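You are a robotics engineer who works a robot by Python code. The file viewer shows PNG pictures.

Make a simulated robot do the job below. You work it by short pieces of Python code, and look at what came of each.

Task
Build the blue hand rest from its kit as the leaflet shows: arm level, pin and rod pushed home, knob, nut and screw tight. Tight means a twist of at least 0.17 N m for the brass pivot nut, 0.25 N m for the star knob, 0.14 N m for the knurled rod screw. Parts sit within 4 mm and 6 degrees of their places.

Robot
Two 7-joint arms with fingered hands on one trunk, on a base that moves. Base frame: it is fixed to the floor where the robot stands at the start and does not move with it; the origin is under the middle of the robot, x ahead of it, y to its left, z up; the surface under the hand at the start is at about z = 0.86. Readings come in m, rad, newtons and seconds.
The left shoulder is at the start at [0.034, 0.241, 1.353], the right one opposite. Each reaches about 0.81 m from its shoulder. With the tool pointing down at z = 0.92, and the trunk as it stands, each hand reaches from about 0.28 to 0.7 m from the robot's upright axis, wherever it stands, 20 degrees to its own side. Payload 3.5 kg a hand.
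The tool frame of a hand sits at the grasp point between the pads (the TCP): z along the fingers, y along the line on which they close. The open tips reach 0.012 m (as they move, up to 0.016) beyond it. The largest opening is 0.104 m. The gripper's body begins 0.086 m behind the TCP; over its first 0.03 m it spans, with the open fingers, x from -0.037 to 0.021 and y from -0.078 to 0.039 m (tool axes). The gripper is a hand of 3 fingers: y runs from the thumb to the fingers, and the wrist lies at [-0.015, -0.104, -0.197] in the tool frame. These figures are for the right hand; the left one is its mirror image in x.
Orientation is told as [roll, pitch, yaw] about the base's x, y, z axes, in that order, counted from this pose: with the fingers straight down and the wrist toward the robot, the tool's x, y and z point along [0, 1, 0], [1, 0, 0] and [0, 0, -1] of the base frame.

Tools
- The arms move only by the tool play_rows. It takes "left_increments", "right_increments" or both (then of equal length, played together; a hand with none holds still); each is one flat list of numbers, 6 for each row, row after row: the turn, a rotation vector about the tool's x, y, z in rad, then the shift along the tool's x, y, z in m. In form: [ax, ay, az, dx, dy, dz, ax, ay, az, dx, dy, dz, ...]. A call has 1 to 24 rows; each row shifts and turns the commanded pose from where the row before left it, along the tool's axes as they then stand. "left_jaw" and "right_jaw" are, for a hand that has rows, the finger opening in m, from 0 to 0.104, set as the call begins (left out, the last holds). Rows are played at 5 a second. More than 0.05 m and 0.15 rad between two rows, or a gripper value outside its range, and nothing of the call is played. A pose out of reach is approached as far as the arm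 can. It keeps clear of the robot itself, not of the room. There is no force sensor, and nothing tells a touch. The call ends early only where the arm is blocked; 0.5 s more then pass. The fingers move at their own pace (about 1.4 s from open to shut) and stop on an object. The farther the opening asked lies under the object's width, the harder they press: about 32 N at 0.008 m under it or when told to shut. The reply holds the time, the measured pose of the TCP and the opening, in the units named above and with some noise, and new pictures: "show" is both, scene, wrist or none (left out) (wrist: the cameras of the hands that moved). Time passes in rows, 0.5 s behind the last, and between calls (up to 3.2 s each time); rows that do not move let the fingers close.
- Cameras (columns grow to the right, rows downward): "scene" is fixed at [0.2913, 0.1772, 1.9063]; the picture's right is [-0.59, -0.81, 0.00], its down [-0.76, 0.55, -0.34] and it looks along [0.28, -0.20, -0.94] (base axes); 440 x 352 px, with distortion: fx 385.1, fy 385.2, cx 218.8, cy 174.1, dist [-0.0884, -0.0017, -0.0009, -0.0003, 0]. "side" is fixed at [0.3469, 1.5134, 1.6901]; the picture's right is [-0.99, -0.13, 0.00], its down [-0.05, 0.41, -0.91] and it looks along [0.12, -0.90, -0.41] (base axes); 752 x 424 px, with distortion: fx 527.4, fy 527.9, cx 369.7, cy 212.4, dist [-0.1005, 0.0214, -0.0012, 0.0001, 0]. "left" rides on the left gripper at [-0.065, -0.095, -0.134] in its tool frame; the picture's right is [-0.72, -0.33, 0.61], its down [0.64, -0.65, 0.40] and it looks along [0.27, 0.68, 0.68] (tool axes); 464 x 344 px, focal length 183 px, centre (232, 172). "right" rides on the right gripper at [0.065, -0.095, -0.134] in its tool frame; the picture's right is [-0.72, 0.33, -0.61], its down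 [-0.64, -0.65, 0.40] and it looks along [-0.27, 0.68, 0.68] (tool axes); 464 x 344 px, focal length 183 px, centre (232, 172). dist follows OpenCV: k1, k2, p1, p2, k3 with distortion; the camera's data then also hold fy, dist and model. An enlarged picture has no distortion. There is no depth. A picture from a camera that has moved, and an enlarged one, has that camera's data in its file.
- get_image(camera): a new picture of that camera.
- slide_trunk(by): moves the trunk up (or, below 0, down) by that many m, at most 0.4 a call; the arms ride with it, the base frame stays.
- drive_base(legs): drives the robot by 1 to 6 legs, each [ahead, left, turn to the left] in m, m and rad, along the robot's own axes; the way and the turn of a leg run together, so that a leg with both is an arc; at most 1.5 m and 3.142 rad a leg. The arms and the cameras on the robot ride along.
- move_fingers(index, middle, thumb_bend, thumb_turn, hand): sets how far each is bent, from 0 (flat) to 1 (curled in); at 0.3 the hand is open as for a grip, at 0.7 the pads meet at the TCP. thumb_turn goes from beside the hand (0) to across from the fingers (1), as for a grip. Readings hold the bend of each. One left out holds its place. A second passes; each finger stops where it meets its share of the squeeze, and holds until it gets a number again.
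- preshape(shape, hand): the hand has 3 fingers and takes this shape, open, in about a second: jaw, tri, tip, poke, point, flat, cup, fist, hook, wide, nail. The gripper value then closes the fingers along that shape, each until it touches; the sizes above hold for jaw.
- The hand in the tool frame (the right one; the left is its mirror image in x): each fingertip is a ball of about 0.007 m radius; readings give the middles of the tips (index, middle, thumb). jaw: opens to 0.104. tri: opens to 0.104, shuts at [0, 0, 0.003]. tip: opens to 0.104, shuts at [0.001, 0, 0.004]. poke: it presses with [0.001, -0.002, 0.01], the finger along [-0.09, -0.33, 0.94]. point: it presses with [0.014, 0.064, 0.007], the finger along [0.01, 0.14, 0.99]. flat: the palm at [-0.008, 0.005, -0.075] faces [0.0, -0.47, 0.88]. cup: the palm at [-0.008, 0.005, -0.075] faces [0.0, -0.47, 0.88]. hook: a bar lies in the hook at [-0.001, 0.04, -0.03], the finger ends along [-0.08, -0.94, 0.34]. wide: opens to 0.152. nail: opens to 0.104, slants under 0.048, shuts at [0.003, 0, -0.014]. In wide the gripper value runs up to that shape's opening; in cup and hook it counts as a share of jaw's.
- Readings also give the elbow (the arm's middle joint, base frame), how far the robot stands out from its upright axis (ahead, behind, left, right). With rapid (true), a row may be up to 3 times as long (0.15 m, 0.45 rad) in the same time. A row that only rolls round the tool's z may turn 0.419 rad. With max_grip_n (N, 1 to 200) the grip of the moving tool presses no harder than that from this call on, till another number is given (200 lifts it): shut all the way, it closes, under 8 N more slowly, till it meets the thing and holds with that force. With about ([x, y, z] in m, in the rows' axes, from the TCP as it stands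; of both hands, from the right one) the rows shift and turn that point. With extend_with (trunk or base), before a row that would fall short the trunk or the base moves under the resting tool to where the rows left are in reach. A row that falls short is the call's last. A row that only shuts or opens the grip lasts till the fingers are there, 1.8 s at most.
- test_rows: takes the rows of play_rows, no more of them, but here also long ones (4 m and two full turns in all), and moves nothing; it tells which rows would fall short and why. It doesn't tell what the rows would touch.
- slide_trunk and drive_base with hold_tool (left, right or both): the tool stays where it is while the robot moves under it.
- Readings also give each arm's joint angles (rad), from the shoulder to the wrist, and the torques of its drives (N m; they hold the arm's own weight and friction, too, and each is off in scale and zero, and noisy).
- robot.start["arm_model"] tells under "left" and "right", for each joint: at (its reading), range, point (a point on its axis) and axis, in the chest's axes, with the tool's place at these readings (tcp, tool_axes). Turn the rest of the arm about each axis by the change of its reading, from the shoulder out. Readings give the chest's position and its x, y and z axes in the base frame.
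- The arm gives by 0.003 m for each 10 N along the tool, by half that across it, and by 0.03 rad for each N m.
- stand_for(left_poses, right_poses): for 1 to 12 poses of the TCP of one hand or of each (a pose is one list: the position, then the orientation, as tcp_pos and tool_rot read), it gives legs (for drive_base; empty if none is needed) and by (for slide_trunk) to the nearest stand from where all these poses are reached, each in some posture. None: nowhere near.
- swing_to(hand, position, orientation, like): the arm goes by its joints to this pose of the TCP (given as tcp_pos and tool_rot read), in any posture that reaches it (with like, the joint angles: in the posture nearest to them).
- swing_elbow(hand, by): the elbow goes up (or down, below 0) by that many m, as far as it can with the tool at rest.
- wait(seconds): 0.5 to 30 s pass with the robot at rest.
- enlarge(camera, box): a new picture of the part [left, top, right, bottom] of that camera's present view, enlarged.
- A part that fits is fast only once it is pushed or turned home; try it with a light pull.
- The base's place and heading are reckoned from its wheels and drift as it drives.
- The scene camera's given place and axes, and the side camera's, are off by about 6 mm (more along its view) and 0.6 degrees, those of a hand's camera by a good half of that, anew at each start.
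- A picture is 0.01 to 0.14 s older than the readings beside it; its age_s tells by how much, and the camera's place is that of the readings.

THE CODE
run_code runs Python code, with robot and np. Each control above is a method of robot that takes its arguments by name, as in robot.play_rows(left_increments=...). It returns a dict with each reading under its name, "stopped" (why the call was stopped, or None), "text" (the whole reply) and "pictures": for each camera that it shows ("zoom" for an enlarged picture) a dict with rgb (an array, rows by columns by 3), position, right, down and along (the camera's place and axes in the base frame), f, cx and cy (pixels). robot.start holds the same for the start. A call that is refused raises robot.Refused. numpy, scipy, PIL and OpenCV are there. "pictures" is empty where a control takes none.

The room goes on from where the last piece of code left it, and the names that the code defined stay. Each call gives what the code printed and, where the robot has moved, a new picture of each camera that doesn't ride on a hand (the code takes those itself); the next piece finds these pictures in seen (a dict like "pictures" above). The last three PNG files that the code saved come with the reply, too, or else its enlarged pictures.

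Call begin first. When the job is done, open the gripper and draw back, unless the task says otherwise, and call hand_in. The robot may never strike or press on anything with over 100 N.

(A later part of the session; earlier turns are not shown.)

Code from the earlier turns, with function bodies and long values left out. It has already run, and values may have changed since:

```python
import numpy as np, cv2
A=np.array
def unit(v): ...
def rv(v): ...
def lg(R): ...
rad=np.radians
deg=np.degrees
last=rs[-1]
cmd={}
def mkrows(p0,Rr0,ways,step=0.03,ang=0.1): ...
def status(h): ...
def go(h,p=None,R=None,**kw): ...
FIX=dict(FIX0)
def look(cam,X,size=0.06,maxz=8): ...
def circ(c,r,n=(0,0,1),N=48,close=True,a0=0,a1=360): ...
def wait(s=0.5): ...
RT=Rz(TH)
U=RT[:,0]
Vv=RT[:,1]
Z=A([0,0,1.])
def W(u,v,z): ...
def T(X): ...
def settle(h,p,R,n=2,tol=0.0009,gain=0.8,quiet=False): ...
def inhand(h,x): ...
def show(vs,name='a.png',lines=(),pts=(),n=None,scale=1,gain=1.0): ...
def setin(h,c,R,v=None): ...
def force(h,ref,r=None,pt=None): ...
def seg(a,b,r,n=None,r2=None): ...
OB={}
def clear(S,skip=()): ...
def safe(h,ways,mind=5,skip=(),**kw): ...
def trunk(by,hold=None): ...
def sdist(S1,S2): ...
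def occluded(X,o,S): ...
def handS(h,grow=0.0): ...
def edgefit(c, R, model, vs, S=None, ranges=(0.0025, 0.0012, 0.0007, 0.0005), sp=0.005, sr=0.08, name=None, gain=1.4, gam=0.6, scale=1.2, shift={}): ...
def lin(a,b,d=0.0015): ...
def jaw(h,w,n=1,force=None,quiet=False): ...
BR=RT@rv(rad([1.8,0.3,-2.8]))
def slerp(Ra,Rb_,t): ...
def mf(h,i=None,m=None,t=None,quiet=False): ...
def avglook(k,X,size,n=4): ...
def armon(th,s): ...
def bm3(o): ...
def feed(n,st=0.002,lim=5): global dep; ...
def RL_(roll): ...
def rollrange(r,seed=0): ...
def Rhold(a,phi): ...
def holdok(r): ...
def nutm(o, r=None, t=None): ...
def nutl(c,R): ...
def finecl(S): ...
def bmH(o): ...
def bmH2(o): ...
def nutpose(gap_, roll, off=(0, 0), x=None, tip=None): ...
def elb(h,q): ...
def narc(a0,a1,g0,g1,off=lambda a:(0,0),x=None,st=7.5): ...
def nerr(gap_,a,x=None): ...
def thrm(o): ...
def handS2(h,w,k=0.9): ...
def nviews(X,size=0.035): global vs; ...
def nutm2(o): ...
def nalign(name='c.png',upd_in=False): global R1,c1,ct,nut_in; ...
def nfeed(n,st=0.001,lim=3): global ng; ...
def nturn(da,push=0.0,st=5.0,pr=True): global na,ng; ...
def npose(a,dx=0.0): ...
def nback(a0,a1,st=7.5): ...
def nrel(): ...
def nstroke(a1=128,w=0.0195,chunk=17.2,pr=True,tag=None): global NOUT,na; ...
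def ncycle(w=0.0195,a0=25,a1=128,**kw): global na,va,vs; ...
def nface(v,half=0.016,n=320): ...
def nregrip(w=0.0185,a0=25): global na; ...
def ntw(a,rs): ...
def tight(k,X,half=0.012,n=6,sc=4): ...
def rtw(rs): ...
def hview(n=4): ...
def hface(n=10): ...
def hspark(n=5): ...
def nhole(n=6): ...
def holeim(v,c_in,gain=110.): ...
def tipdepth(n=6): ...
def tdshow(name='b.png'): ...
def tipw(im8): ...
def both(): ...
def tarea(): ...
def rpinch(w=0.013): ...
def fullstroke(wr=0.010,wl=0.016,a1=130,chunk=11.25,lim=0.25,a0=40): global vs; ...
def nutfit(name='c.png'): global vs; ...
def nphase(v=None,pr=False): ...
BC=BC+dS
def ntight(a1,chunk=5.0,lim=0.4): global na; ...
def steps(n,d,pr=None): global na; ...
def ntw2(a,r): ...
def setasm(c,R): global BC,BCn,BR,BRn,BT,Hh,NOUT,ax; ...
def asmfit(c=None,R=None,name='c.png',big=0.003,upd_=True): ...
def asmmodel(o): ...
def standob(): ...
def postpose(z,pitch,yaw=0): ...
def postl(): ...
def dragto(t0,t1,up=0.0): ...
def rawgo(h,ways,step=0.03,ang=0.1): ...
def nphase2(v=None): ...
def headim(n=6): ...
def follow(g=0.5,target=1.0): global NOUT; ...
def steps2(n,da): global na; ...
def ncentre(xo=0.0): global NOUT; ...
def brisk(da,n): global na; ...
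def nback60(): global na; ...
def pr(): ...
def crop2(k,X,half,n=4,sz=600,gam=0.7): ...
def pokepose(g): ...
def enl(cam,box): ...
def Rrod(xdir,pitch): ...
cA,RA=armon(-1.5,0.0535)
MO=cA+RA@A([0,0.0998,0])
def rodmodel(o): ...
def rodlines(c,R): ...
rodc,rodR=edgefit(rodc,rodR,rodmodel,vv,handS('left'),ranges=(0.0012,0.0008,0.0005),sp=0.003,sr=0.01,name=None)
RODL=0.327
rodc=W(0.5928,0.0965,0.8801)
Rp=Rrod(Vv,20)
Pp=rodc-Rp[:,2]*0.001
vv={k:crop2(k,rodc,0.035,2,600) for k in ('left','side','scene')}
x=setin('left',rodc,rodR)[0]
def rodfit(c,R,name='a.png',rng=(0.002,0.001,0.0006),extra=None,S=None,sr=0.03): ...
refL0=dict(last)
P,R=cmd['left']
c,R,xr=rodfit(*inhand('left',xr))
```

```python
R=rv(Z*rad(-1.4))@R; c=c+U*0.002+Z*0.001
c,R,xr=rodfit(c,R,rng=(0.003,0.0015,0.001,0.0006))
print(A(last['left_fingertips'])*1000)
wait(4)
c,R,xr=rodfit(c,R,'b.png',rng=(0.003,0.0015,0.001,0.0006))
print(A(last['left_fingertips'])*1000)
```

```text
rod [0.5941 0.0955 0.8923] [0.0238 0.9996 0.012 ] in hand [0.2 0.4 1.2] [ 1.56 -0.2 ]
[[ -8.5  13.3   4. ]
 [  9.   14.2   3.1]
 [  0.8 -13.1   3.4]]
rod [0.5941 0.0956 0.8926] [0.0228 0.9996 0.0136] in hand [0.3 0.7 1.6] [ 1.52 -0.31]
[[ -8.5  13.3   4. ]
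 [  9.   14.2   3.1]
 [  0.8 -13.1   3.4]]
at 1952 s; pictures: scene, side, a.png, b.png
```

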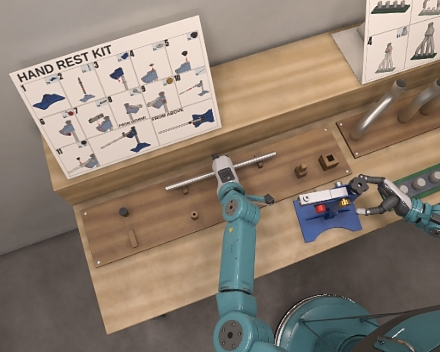

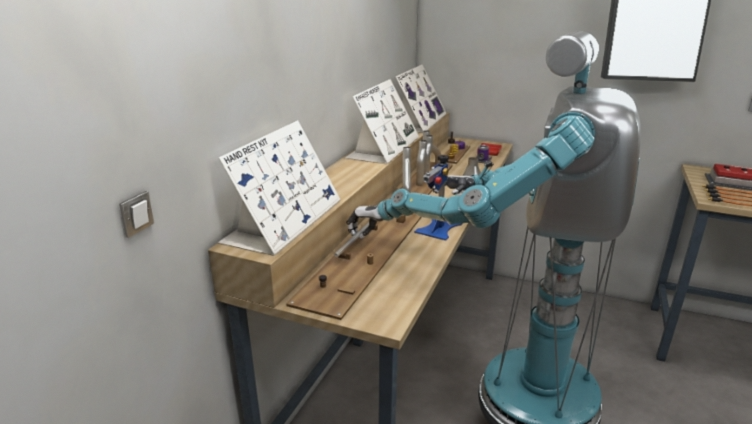

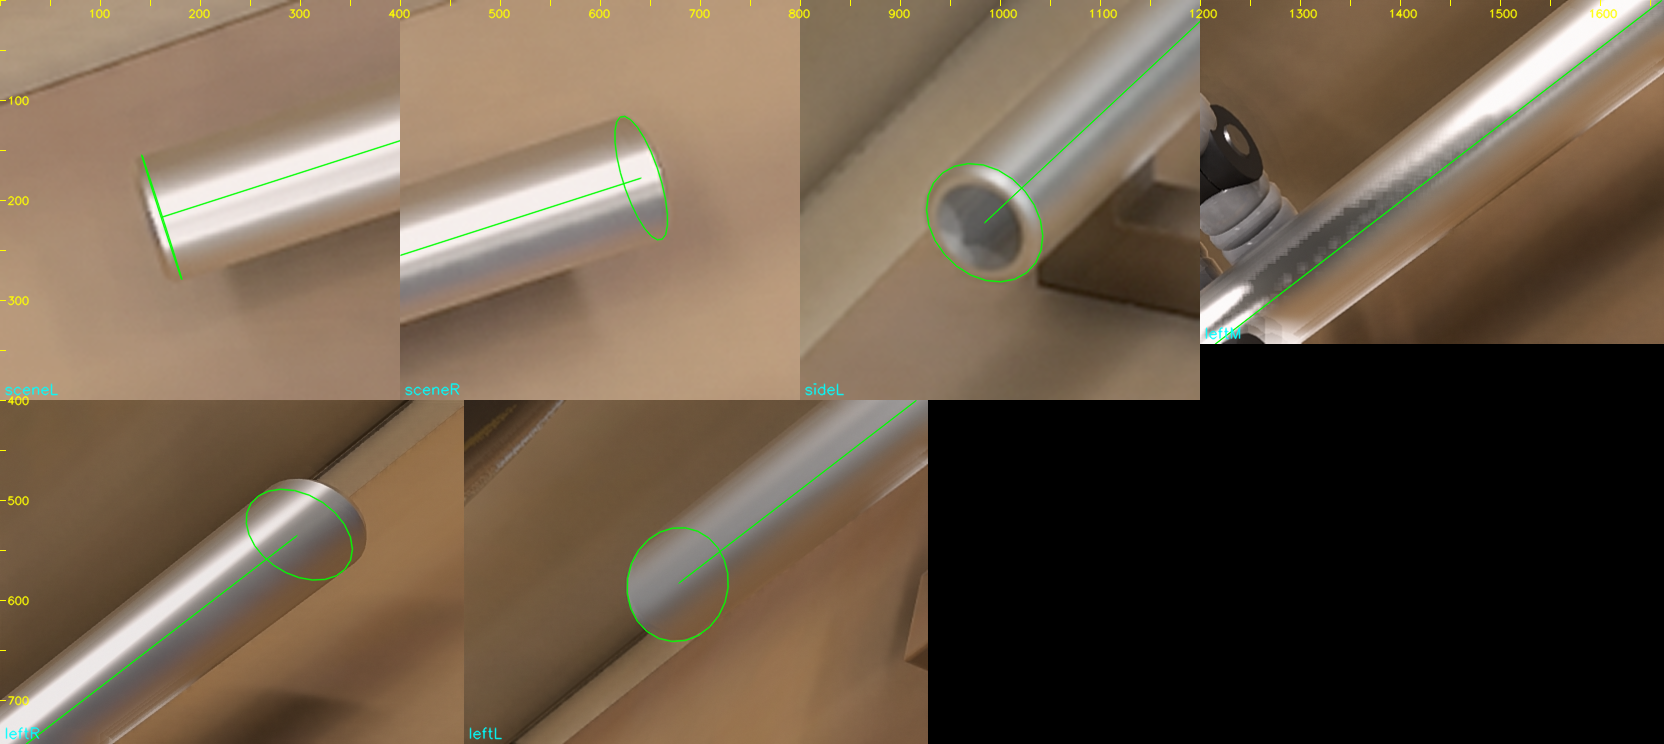

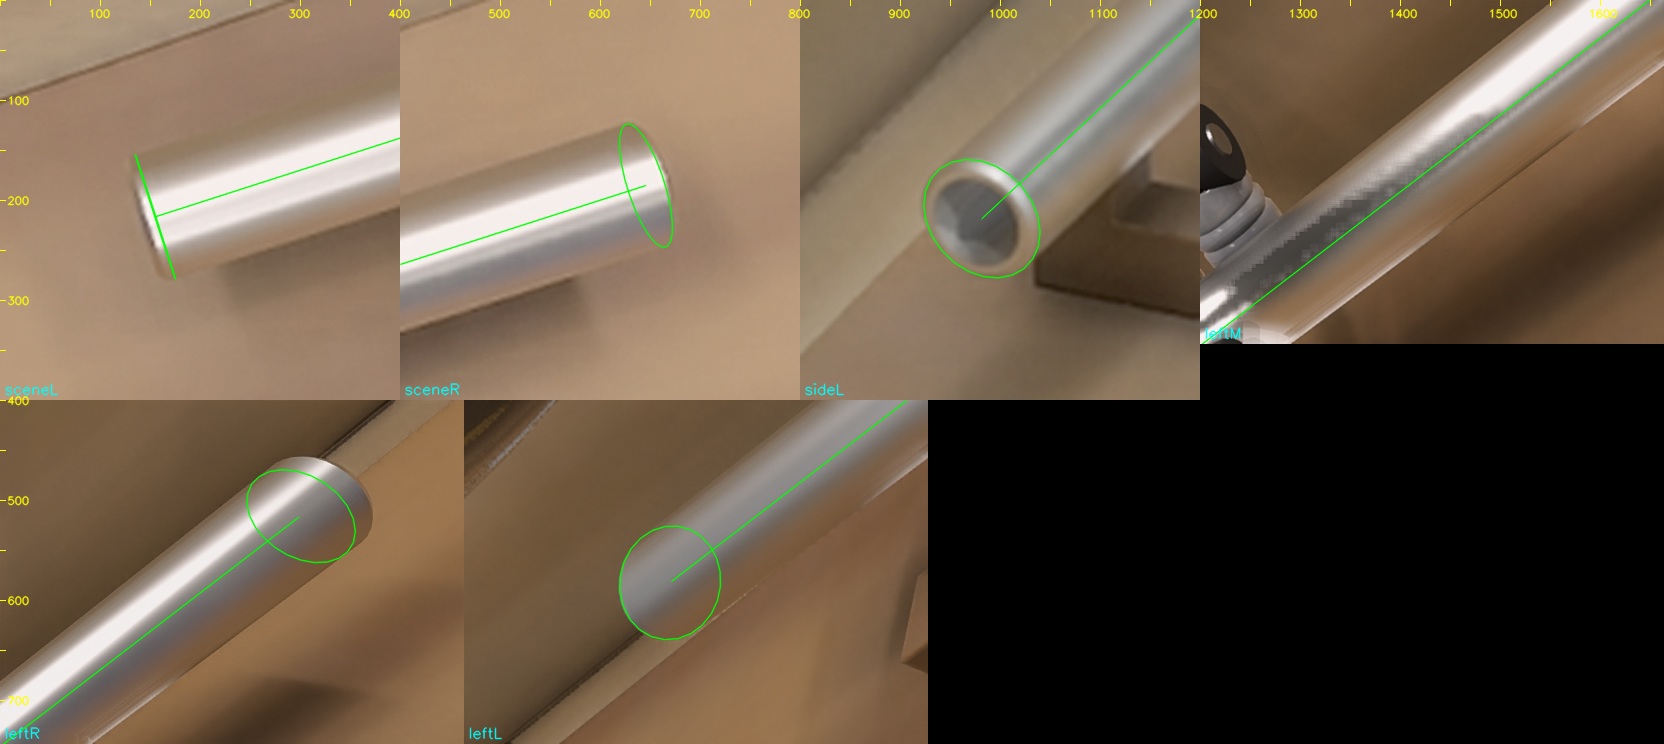

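```python
RODL=0.329
OBrod=OB.pop('rod')
def rodsph(P,R,x): 
    c=P+R@x[0]; d=R@x[1][:,2]; return seg(c-d*RODL/2,c+d*RODL/2,0.008)
def rodcheck(ways,x,skip=()):
    _,poses=mkrows(*cmd['left'],ways,0.02,0.1); So=handS('right')
    cl=sorted((clear({'rod':rodsph(P,R,x)},skip)[0],i) for i,(P,R) in enumerate(poses)); print('rod clear',cl[0],'to right arm',round(min(sdist(rodsph(P,R,x),So) for P,R in poses)*1000)); return cl[0][0][0]
P,R=cmd['left']
ways=[(P+Z*0.04,R),(P+Z*0.07-U*0.06+Vv*0.06,Rrod(Vv,35))]
rodcheck(ways,xr); safe('left',ways,5,step=0.015,ang=0.06)
trunk(0.09,'right'); status('left'); status('right')
asmfit(big=0.002); print(T(BC),deg(lg(RT.T@BR)))
```

```text
rod clear ((22, 'rod', 'cradle2'), 0) to right arm 204
clear [(34, ('fingers', 'shelf'), '1/7'), (40, ('fingers', 'mat'), '1/7'), (45, ('cam', 'armover'), '2/7')] ik err 0.0 q [ 0.53  0.77 -0.75  1.62 -0.22 -0.58  1.19]
left t 1954.6 p [0.5541 0.0143 0.9632] rpy [  0.2 -35.  -15.2] err mm [-1.1  2.  -1.1] deg [ 0.15  0.01 -0.06] w 0.012 q [ 0.52  0.77 -0.74  1.62 -0.22 -0.58  1.18]
chest [-0.0979, -0.122, 1.3903]
left t 1956.6 p [0.5556 0.0126 1.0532] rpy [  0.1 -35.2 -15.1] err mm [ 0.4  0.3 -1.1] deg [-0.02 -0.24 -0.01] w 0.012 q [ 0.36  0.52 -0.36  1.54 -0.   -0.52  0.62]
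right t 1956.6 p [ 0.3097 -0.275   0.9825] rpy [ 86.1  -0.1 -23.7] err mm [-0.4 -0.2 -0.8] deg [-0.05  0.04  0.21] w 0.0481 q [ 0.35  0.52 -1.07  1.3   0.57  0.44  1.56]
BC [ 0.375  -0.1411  1.097 ] rot [-1.51 -0.74 -9.89]
[ 0.375  -0.1411  1.097 ] [-1.5056 -0.7413 -9.8878]
at 1957 s; pictures: scene, side, c.png
```

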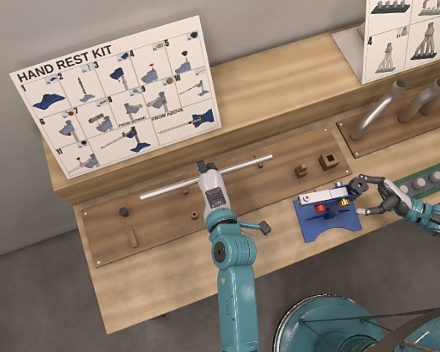

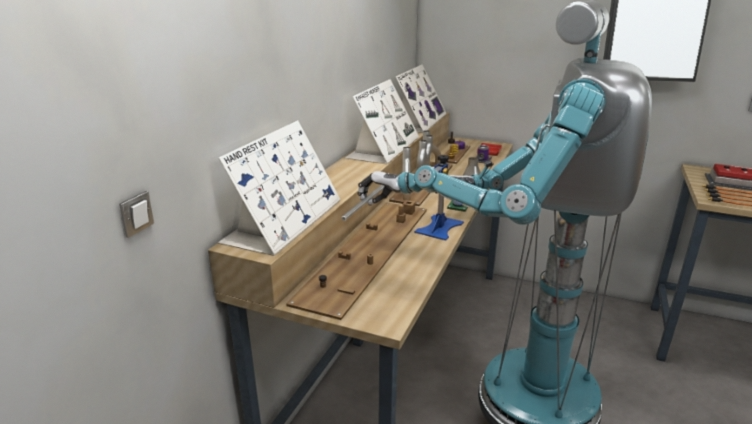

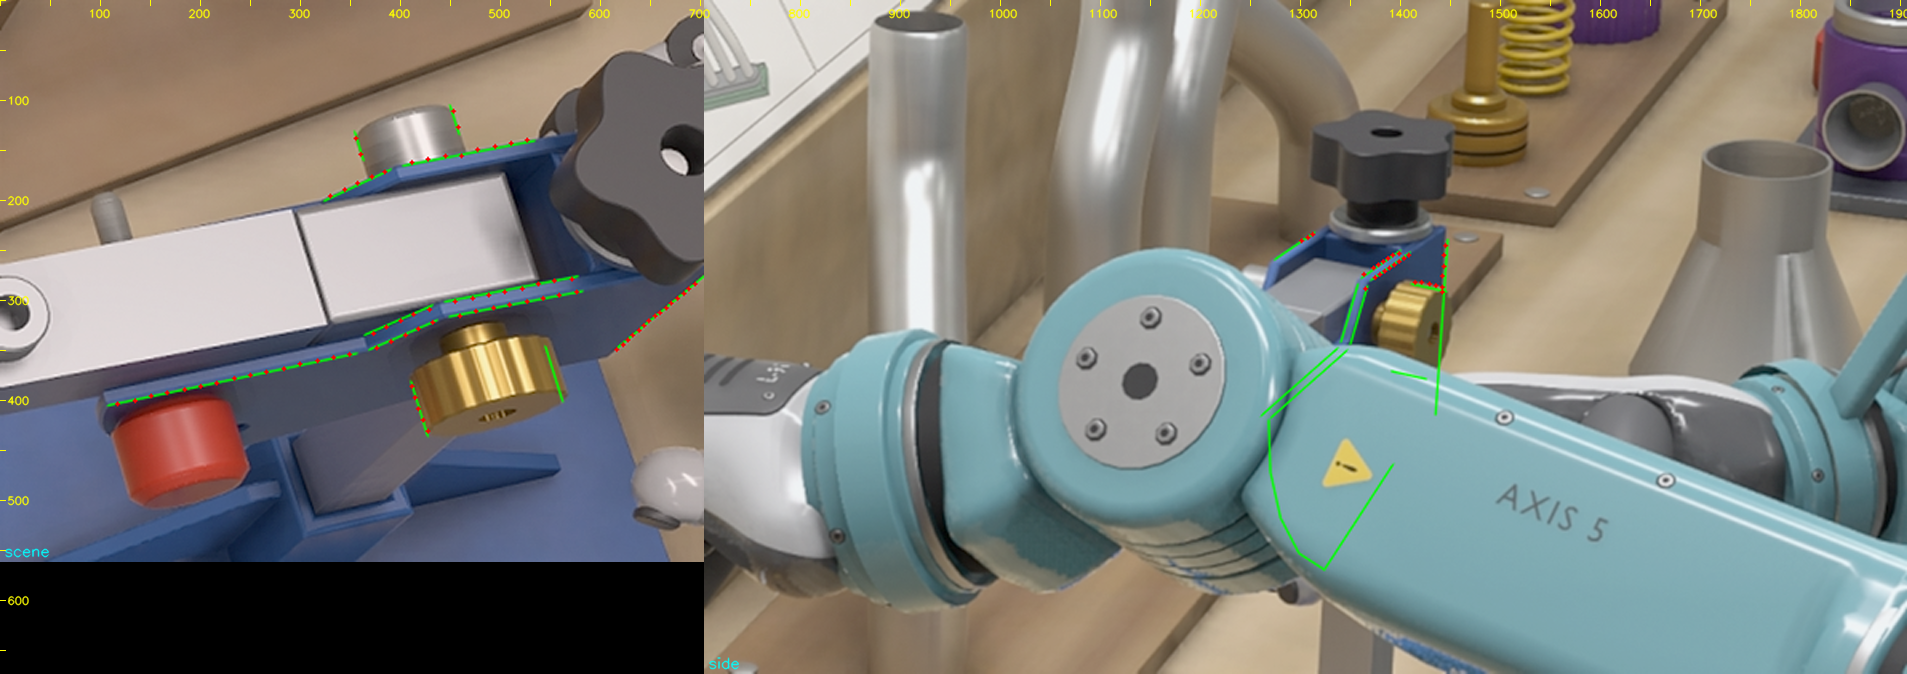

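```python
def rodtool(tip,d,pitch,x=None):
    # tool pose that puts the rod's -v end at tip, rod along d
    x=xr if x is None else x
    Rn=Rrod(d,pitch); a=x[1][:,2]; w=np.cross(a,[1,0,0]); Rn=Rn@rv(w*np.arcsin(np.linalg.norm(w))/(np.linalg.norm(w)+1e-12))
    return tip+unit(d)*RODL/2-Rn@x[0],Rn
dA=RA[:,1].copy()
P,R=cmd['left']; Pg,Rg=rodtool(MO+dA*0.04,dA,75)
print(T(Rg@xr[1][:,2]),T(dA))
ways=[(W(0.50,0.21,1.07),slerp(R,Rg,0.4)),(Pg,Rg)]
rodcheck(ways,xr); safe('left',ways,20,step=0.015,ang=0.06)
setasm(W(0.3748,-0.1409,1.0964),RT@rv(rad(A([1.2,-0.85,-9.5]))))
asmfit(big=0.002)
```

```text
[ 0.1658  0.9862 -0.0043] [ 0.1658  0.9862 -0.0043]
rod clear ((28, 'rod', 'armover'), 8) to right arm 215
clear [(96, ('cam', 'armover'), '1/8'), (124, ('cam', 'armtop'), '1/8'), (127, ('cam', 'nose'), '1/8')] ik err 0.0 q [-0.08  0.31  0.1   1.47 -0.15  0.62  0.54]
left t 1959.7 p [0.4614 0.0697 1.0787] rpy [ -6.8 -74.8 -18. ] err mm [-1.7 -1.2 -1.2] deg [0.07 0.11 0.01] w 0.0125 q [-0.08  0.32  0.09  1.48 -0.11  0.61  0.51]
BC [ 0.3748 -0.1409  1.0964] rot [ 1.2  -0.85 -9.5 ]
BC [ 0.3749 -0.1414  1.0964] rot [ 1.26 -0.76 -9.57]
at 1960 s; pictures: scene, side, c.png
```

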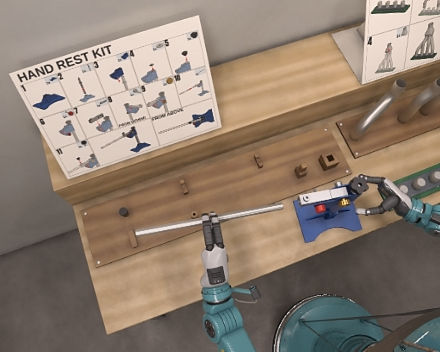

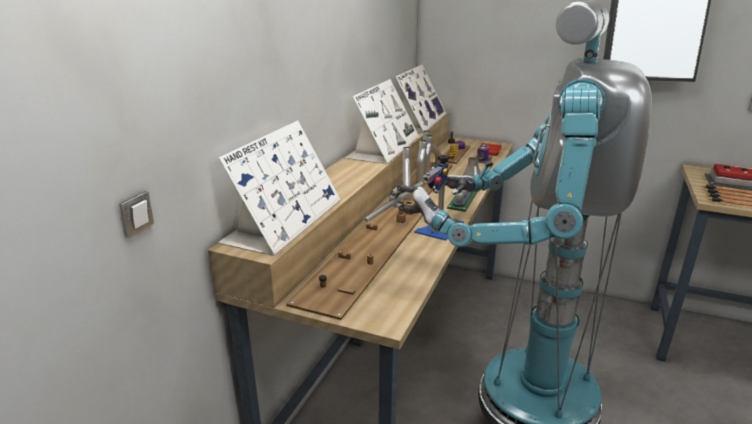

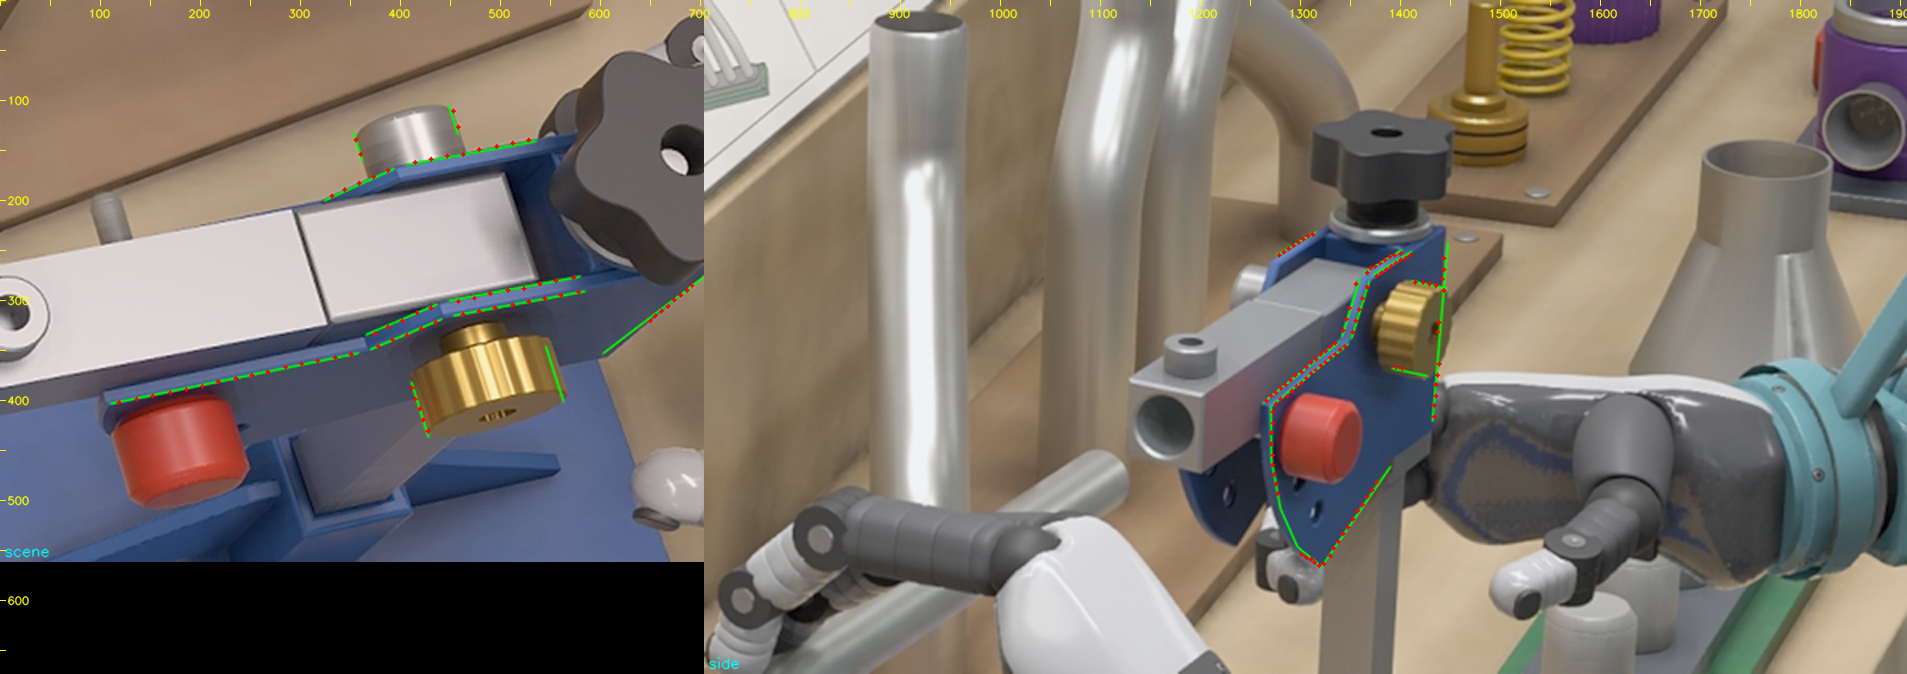

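```python
Pq,Rq=postpose(0.98,5)
go('right',Pq-Rq[:,2]*0.02,Rq,step=0.01,quiet=True); go('right',Pq,Rq,step=0.01,quiet=True); settle('right',Pq,Rq)
jaw('right',0.028); refR=dict(last)
jaw('right',0.019); print(force('right',refR)); jaw('right',0.015); print(force('right',refR)); jaw('right',0.009); print(force('right',refR))
asmfit(big=0.002)
```

```text
right at [ 0.3746 -0.1451  0.9802] off mm [-0.1  0.3 -0. ] deg [-0.03 -0.28  0.15] q [ 0.34  0.41 -1.03  1.25  0.57  0.41  1.48]
right jaw w 0.0237 tips [[6.2, 19.9, 4.1], [-11.1, 20.9, 4.2], [0.1, -21.1, 3.1]] [0.6, 0.59, 0.61, 1.0]
right jaw w 0.0179 tips [[5.7, 14.5, 4.0], [-10.8, 17.5, 4.0], [0.7, -12.4, 1.6]] [0.65, 0.63, 0.63, 1.0]
right cmd off record by mm [-1.3  0.1 -0.5] deg [-0.02  0.03 -0.04]
[0.7911 0.0214 0.009 ]
right jaw w 0.0157 tips [[5.6, 13.7, 3.1], [-10.7, 13.6, 3.1], [-0.3, -13.5, 1.8]] [0.66, 0.65, 0.64, 1.0]
right cmd off record by mm [ 1.8 -0.2  0.3] deg [ 0.   -0.03  0.06]
[-0.5982 -0.8621  0.5183]
right jaw w 0.0132 tips [[3.8, 12.9, 2.9], [-10.7, 13.1, 3.5], [-0.3, -11.5, 1.8]] [0.66, 0.66, 0.65, 1.0]
right cmd off record by mm [-0.7  0.2  0.3] deg [ 0.02 -0.02  0.  ]
[-0.0895 -0.2098 -0.8745]
BC [ 0.3755 -0.1412  1.0962] rot [ 1.22 -0.63 -9.47]
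at 1967 s; pictures: scene, side, c.png
```

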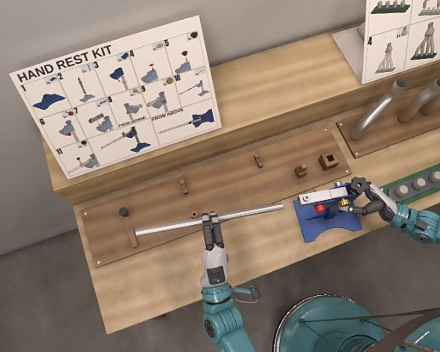

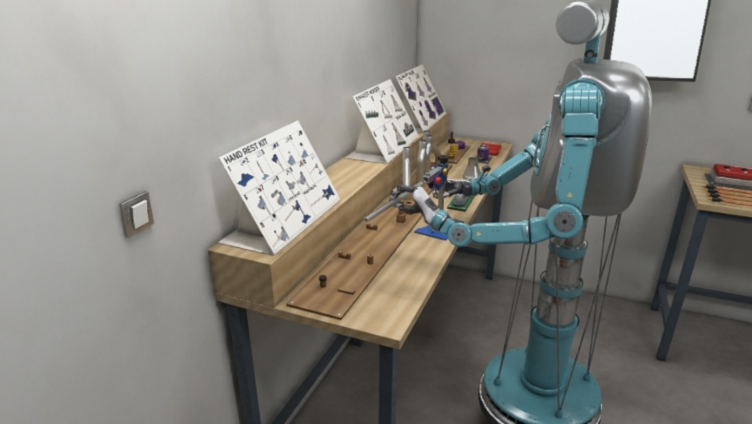

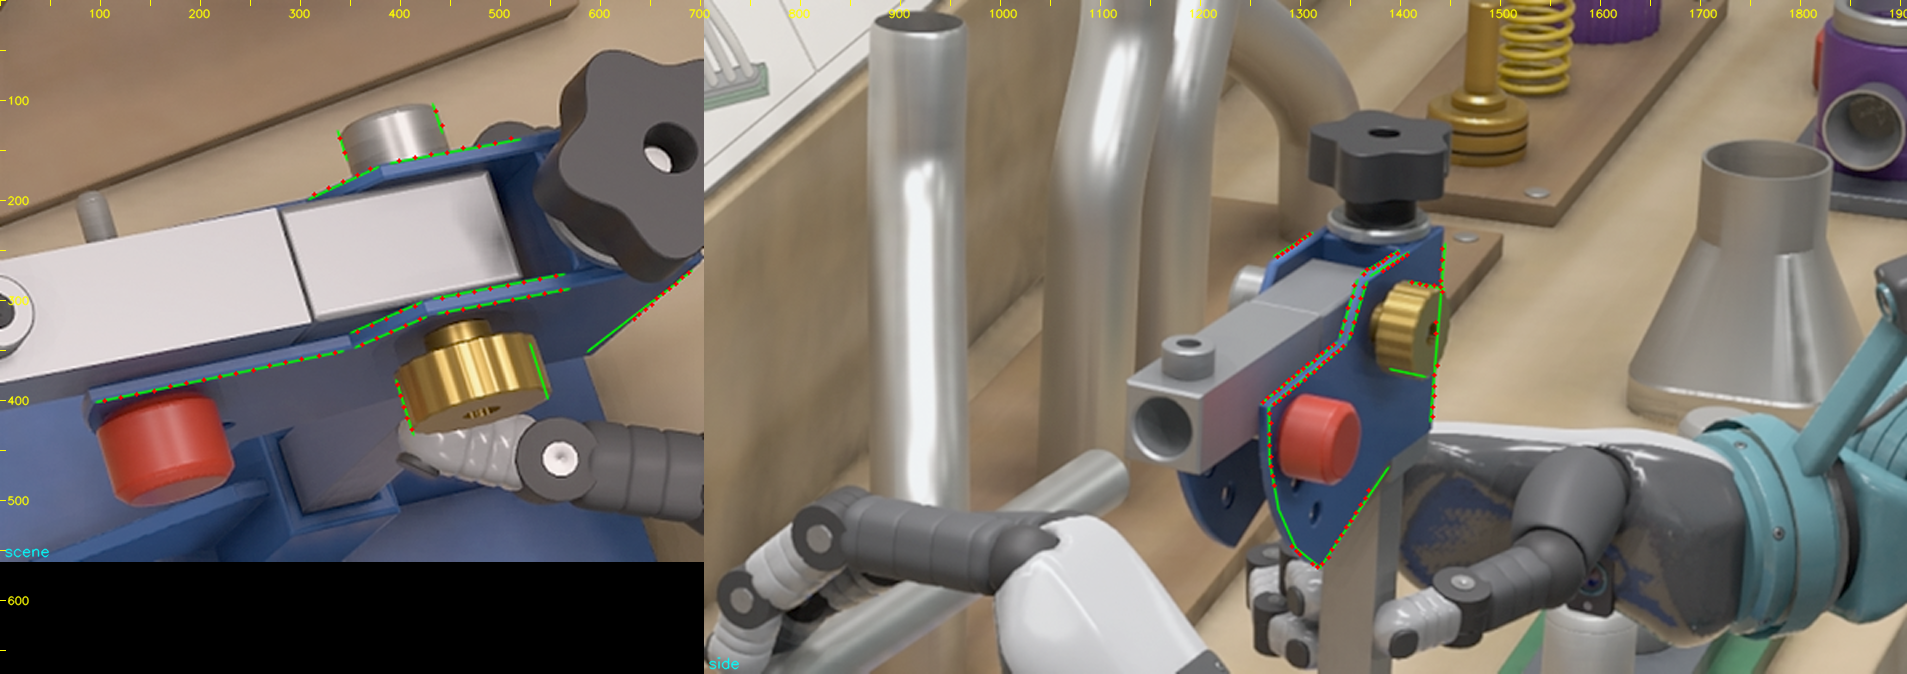

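```python
def nosemodel(o):
    # frame: origin mouth centre, y outward, z up
    h=0.011; Ln=0.062; out=[]
    vis={'t':o[2]>h,'b':o[2]<-h,'p':o[0]>h,'m':o[0]<-h,'f':o[1]>0}
    for sx,fx in((1,'p'),(-1,'m')):
        if vis['t'] or vis[fx]: out.append(lin((sx*h,-0.002,h),(sx*h,-Ln,h)))
        if vis['b'] or vis[fx]: out.append(lin((sx*h,-0.002,-h),(sx*h,-0.03,-h)))
        if vis['f'] or vis[fx]: out.append(lin((sx*h,0,-h*.85),(sx*h,0,h*.85)))
    for sz,fz in((1,'t'),(-1,'b')):
        if vis['f'] or vis[fz]: out.append(lin((-h*.85,0,sz*h),(h*.85,0,sz*h)))
    if o[2]>0.019: out+= [circ((0,-0.0136,0.0183),0.0069,(0,0,1),36),circ((0,-0.0136,0.0185),0.0033,(0,0,1),24)]
    return out
def nosefit(c,R,name='b.png',cams=('scene','side','left'),rng=(0.0015,0.001,0.0006),rod=None,N=3):
    X=c+R@A([0,-0.015,0.003]); vv={k:(crop2(k,X,0.04,N,600) if k in FIX else avglook(k,X,0.06,N)) for k in cams}
    S=np.r_[handS('left'),handS('right')]
    if rod is not None: S=np.r_[S,seg(rod[0]-rod[1][:,2]*(RODL/2-0.006),rod[0]+rod[1][:,2]*RODL/2,0.0085,80)]
    c,R=edgefit(c,R,nosemodel,vv,S,ranges=rng,sp=0.002,sr=0.02,name=name,gain=1.1,scale=1.1)
    print('mouth',T(c).round(4),'dir',T(R[:,1]).round(4),'up',T(R[:,2]).round(3)); return c,R
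cA,RA=armon(-1.5,0.0535); MO=cA+RA@A([0,0.0998,0])
c,R,xr=rodfit(*inhand('left',xr),rng=(0.004,0.002,0.001,0.0006)); rodnow=(c,R)
MO,RM=nosefit(MO,RA,rod=rodnow)
```

```text
rod [0.4289 0.1875 1.0796] [0.1694 0.9855 0.0023] in hand [-0.   0.9  0.9] [ 1.91 -0.22]
Traceback (most recent call last):
  File "code416", line 22, in <module>
    MO,RM=nosefit(MO,RA,rod=rodnow)
          ~~~~~~~^^^^^^^^^^^^^^^^^^
  File "code416", line 15, in nosefit
    X=c+R@A([0,-0.015,0.003]); vv={k:(crop2(k,X,0.04,N,600) if k in FIX else avglook(k,X,0.06,N)) for k in cams}
                                                                             ~~~~~~~^^^^^^^^^^^^
  File "code216", line 5, in avglook
    L=[look(k,X,size) for i in range(n)]; v=dict(L[0]); v['rgb']=np.mean([l['rgb'] for l in L],0).astype(np.uint8); return v
                                            ~~~~^^^^^^
TypeError: 'NoneType' object is not iterable
at 1967 s; pictures: a.png
```

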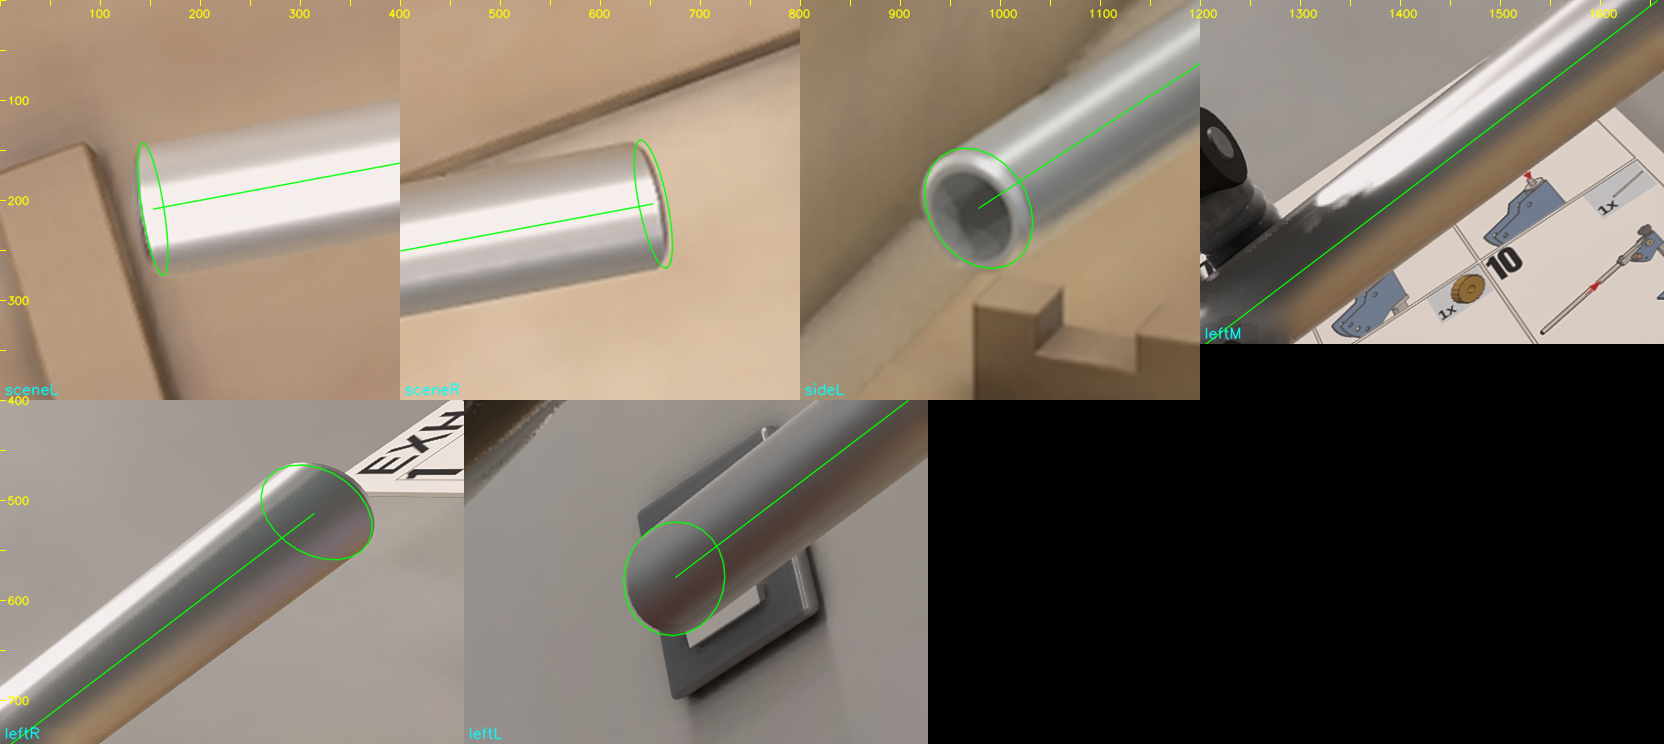

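```python
MO,RM=nosefit(MO,RA,rod=rodnow,cams=('scene','side'))
dA=RM[:,1].copy()
Pg,Rg=rodtool(MO+dA*0.008,dA,75)
go('left',Pg,Rg,step=0.008,quiet=True); settle('left',Pg,Rg)
def tipviews(name='c.png',extra=()):
    X=MO+dA*0.002; vv={k:crop2(k,X,0.024,3,600) for k in ('scene','side')}
    if look('left',X) is not None: vv['left']=avglook('left',X,0.04,3)
    show(vv,name,lines=[circ(MO,0.0092,dA,36)]+list(extra)); return vv
c,R,xr=rodfit(*inhand('left',xr),rng=(0.002,0.001,0.0006)); rodnow=(c,R)
tip=c-R[:,2]*RODL/2; print('tip in mouth frame',(RM.T@(tip-MO)*1000).round(1),'ang',deg(RM.T@R[:,2]).round(2)[[0,2]])
vv=tipviews(extra=[circ(tip,0.008,R[:,2],36)])
```

```text
mouth [ 0.3976 -0.0144  1.0797] dir [ 0.1689  0.9855 -0.0152] up [0.003 0.015 1.   ]
left at [0.426  0.1552 1.0762] off mm [ 0.3 -0.6 -0.1] deg [-0.03 -0.1   0.03] q [-0.09  0.25  0.06  1.52 -0.13  0.58  0.47]
rod [0.4274 0.1541 1.077 ] [ 0.1689  0.9855 -0.0146] in hand [-0.9  1.   1.3] [ 1.96 -0.21]
tip in mouth frame [ 0.9  6.6 -0.2] ang [0.   0.03]
at 1969 s; pictures: scene, side, b.png, a.png, c.png
```

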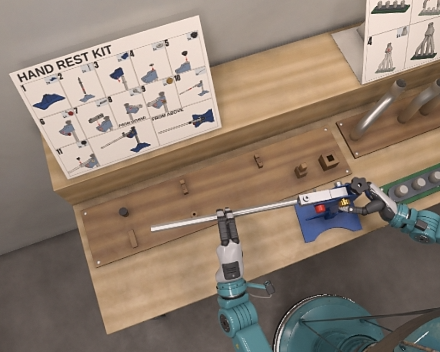

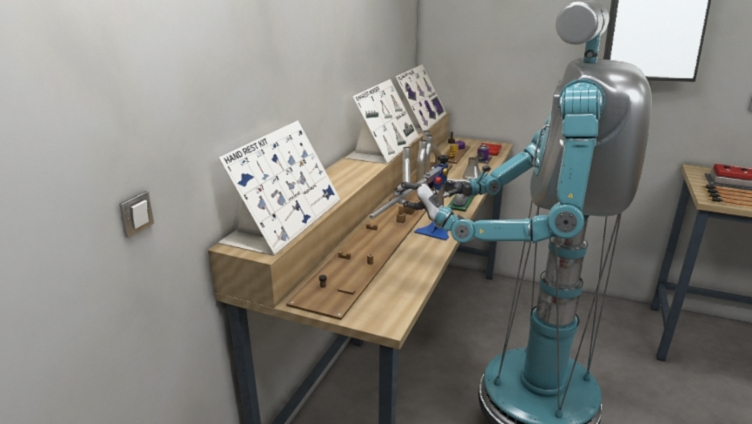

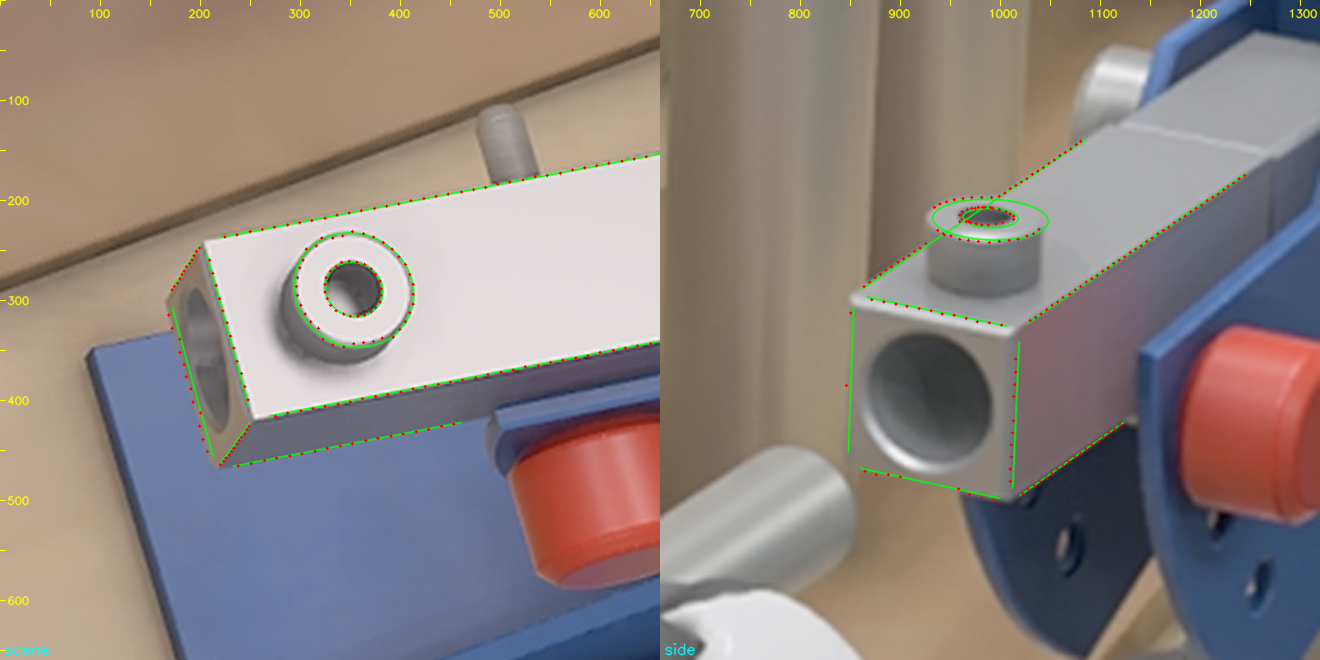

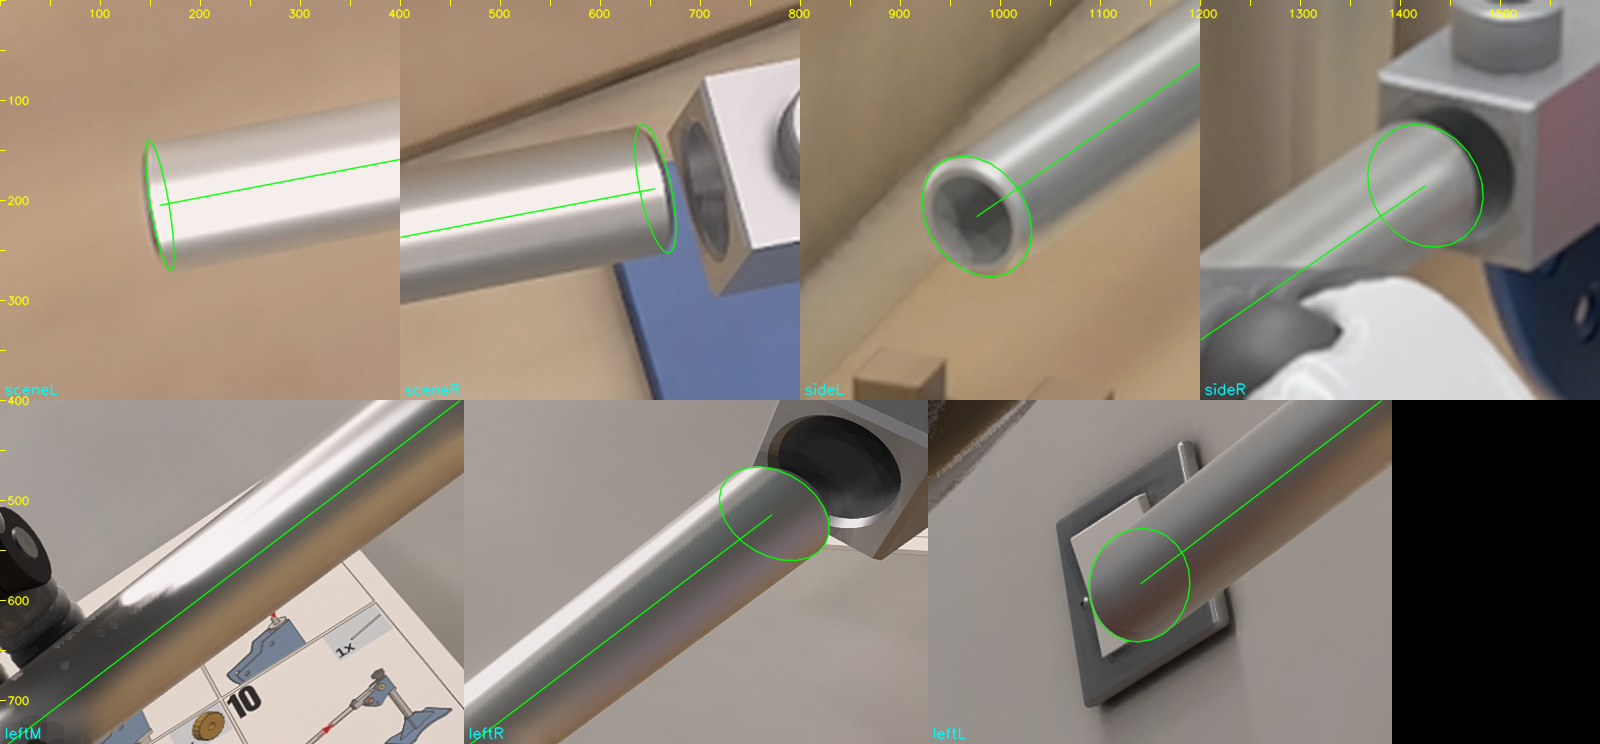

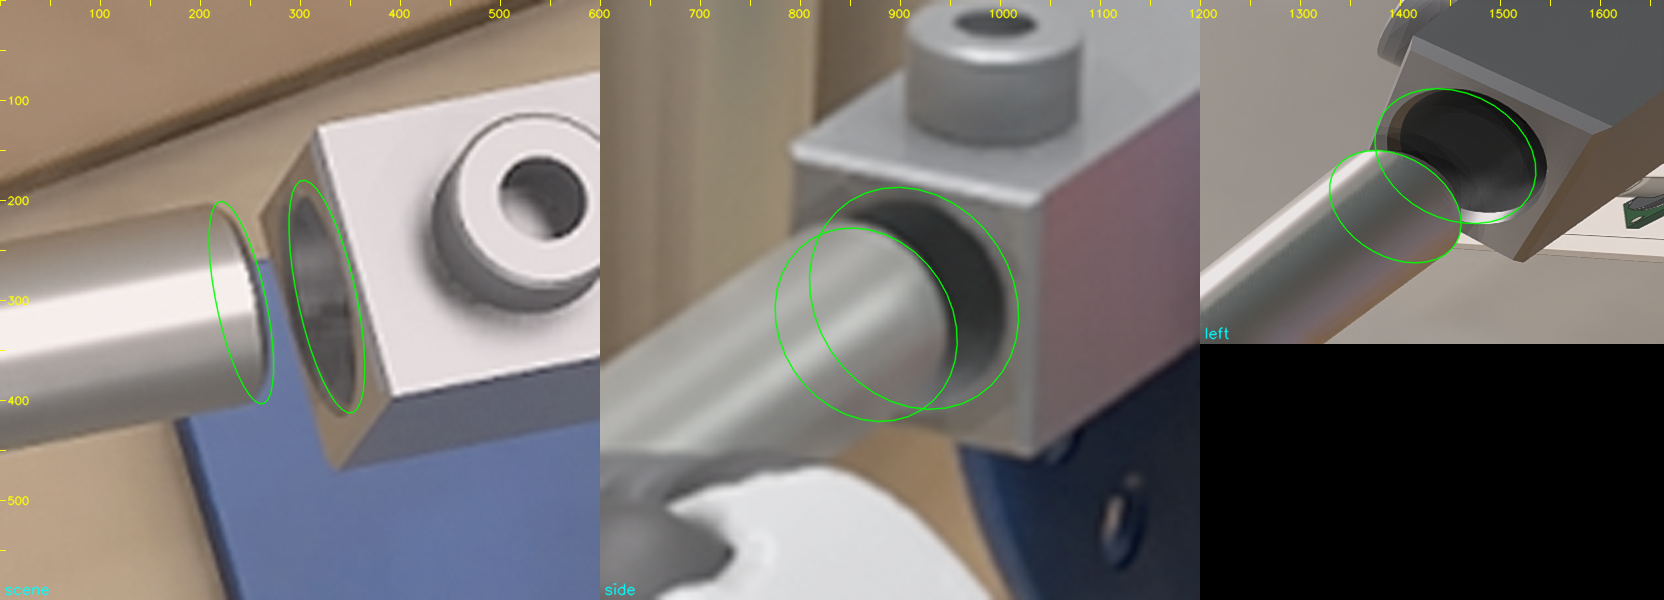

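```python
P,R=cmd['left']; go('left',P+RM@A([-0.0009,0,-0.0002]),quiet=True)
refL=dict(last); refR=dict(last)
def feed(n,d=0.002,lim=5.0):
    for i in range(n):
        P,R=cmd['left']; go('left',P-dA*d,quiet=True)
        c,Q=inhand('left',xr); tip=c-Q[:,2]*RODL/2
        fl=RM.T@RT@force('left',refL); fr=RM.T@RT@force('right',refR)
        print('tip',(RM.T@(tip-MO)*1000).round(1),'FL',fl.round(1),'FR',fr.round(1))
        if abs(fr[1])>lim and abs(fl[1])>lim*0.5: break
feed(5)
c,R,xr2=rodfit(*inhand('left',xr),rng=(0.002,0.001,0.0006))
tip=c-R[:,2]*RODL/2; print('tip in mouth frame',(RM.T@(tip-MO)*1000).round(1),'ang',deg(RM.T@R[:,2]).round(2)[[0,2]])
vv=tipviews()
```

```text
tip [0.3 4.1 0.2] FL [ 1.3 -0.2 -0.6] FR [ 0.2  0.1 -0. ]
tip [1.3 2.1 0.1] FL [ 2.6 -0.2 -0.6] FR [ 0.2  0.2 -0.1]
tip [ 0.4  0.3 -0.8] FL [ 1.2 -0.4 -0.5] FR [ 0.2  0.2 -0.1]
tip [ 1.6 -1.6 -0.3] FL [ 1.5 -0.4 -0.3] FR [-0.1 -0.2  0.1]
tip [ 1.6 -3.6 -0.1] FL [ 1.8 -0.6 -0.6] FR [ 0.3  0.2 -0.1]
rod [0.4258 0.1447 1.077 ] [ 0.1728  0.9848 -0.015 ] in hand [-0.1  0.7  0.7] [2.04 0.06]
tip in mouth frame [ 0.2 -2.9 -0.2] ang [0.23 0.01]
at 1972 s; pictures: scene, side, a.png, c.png
```

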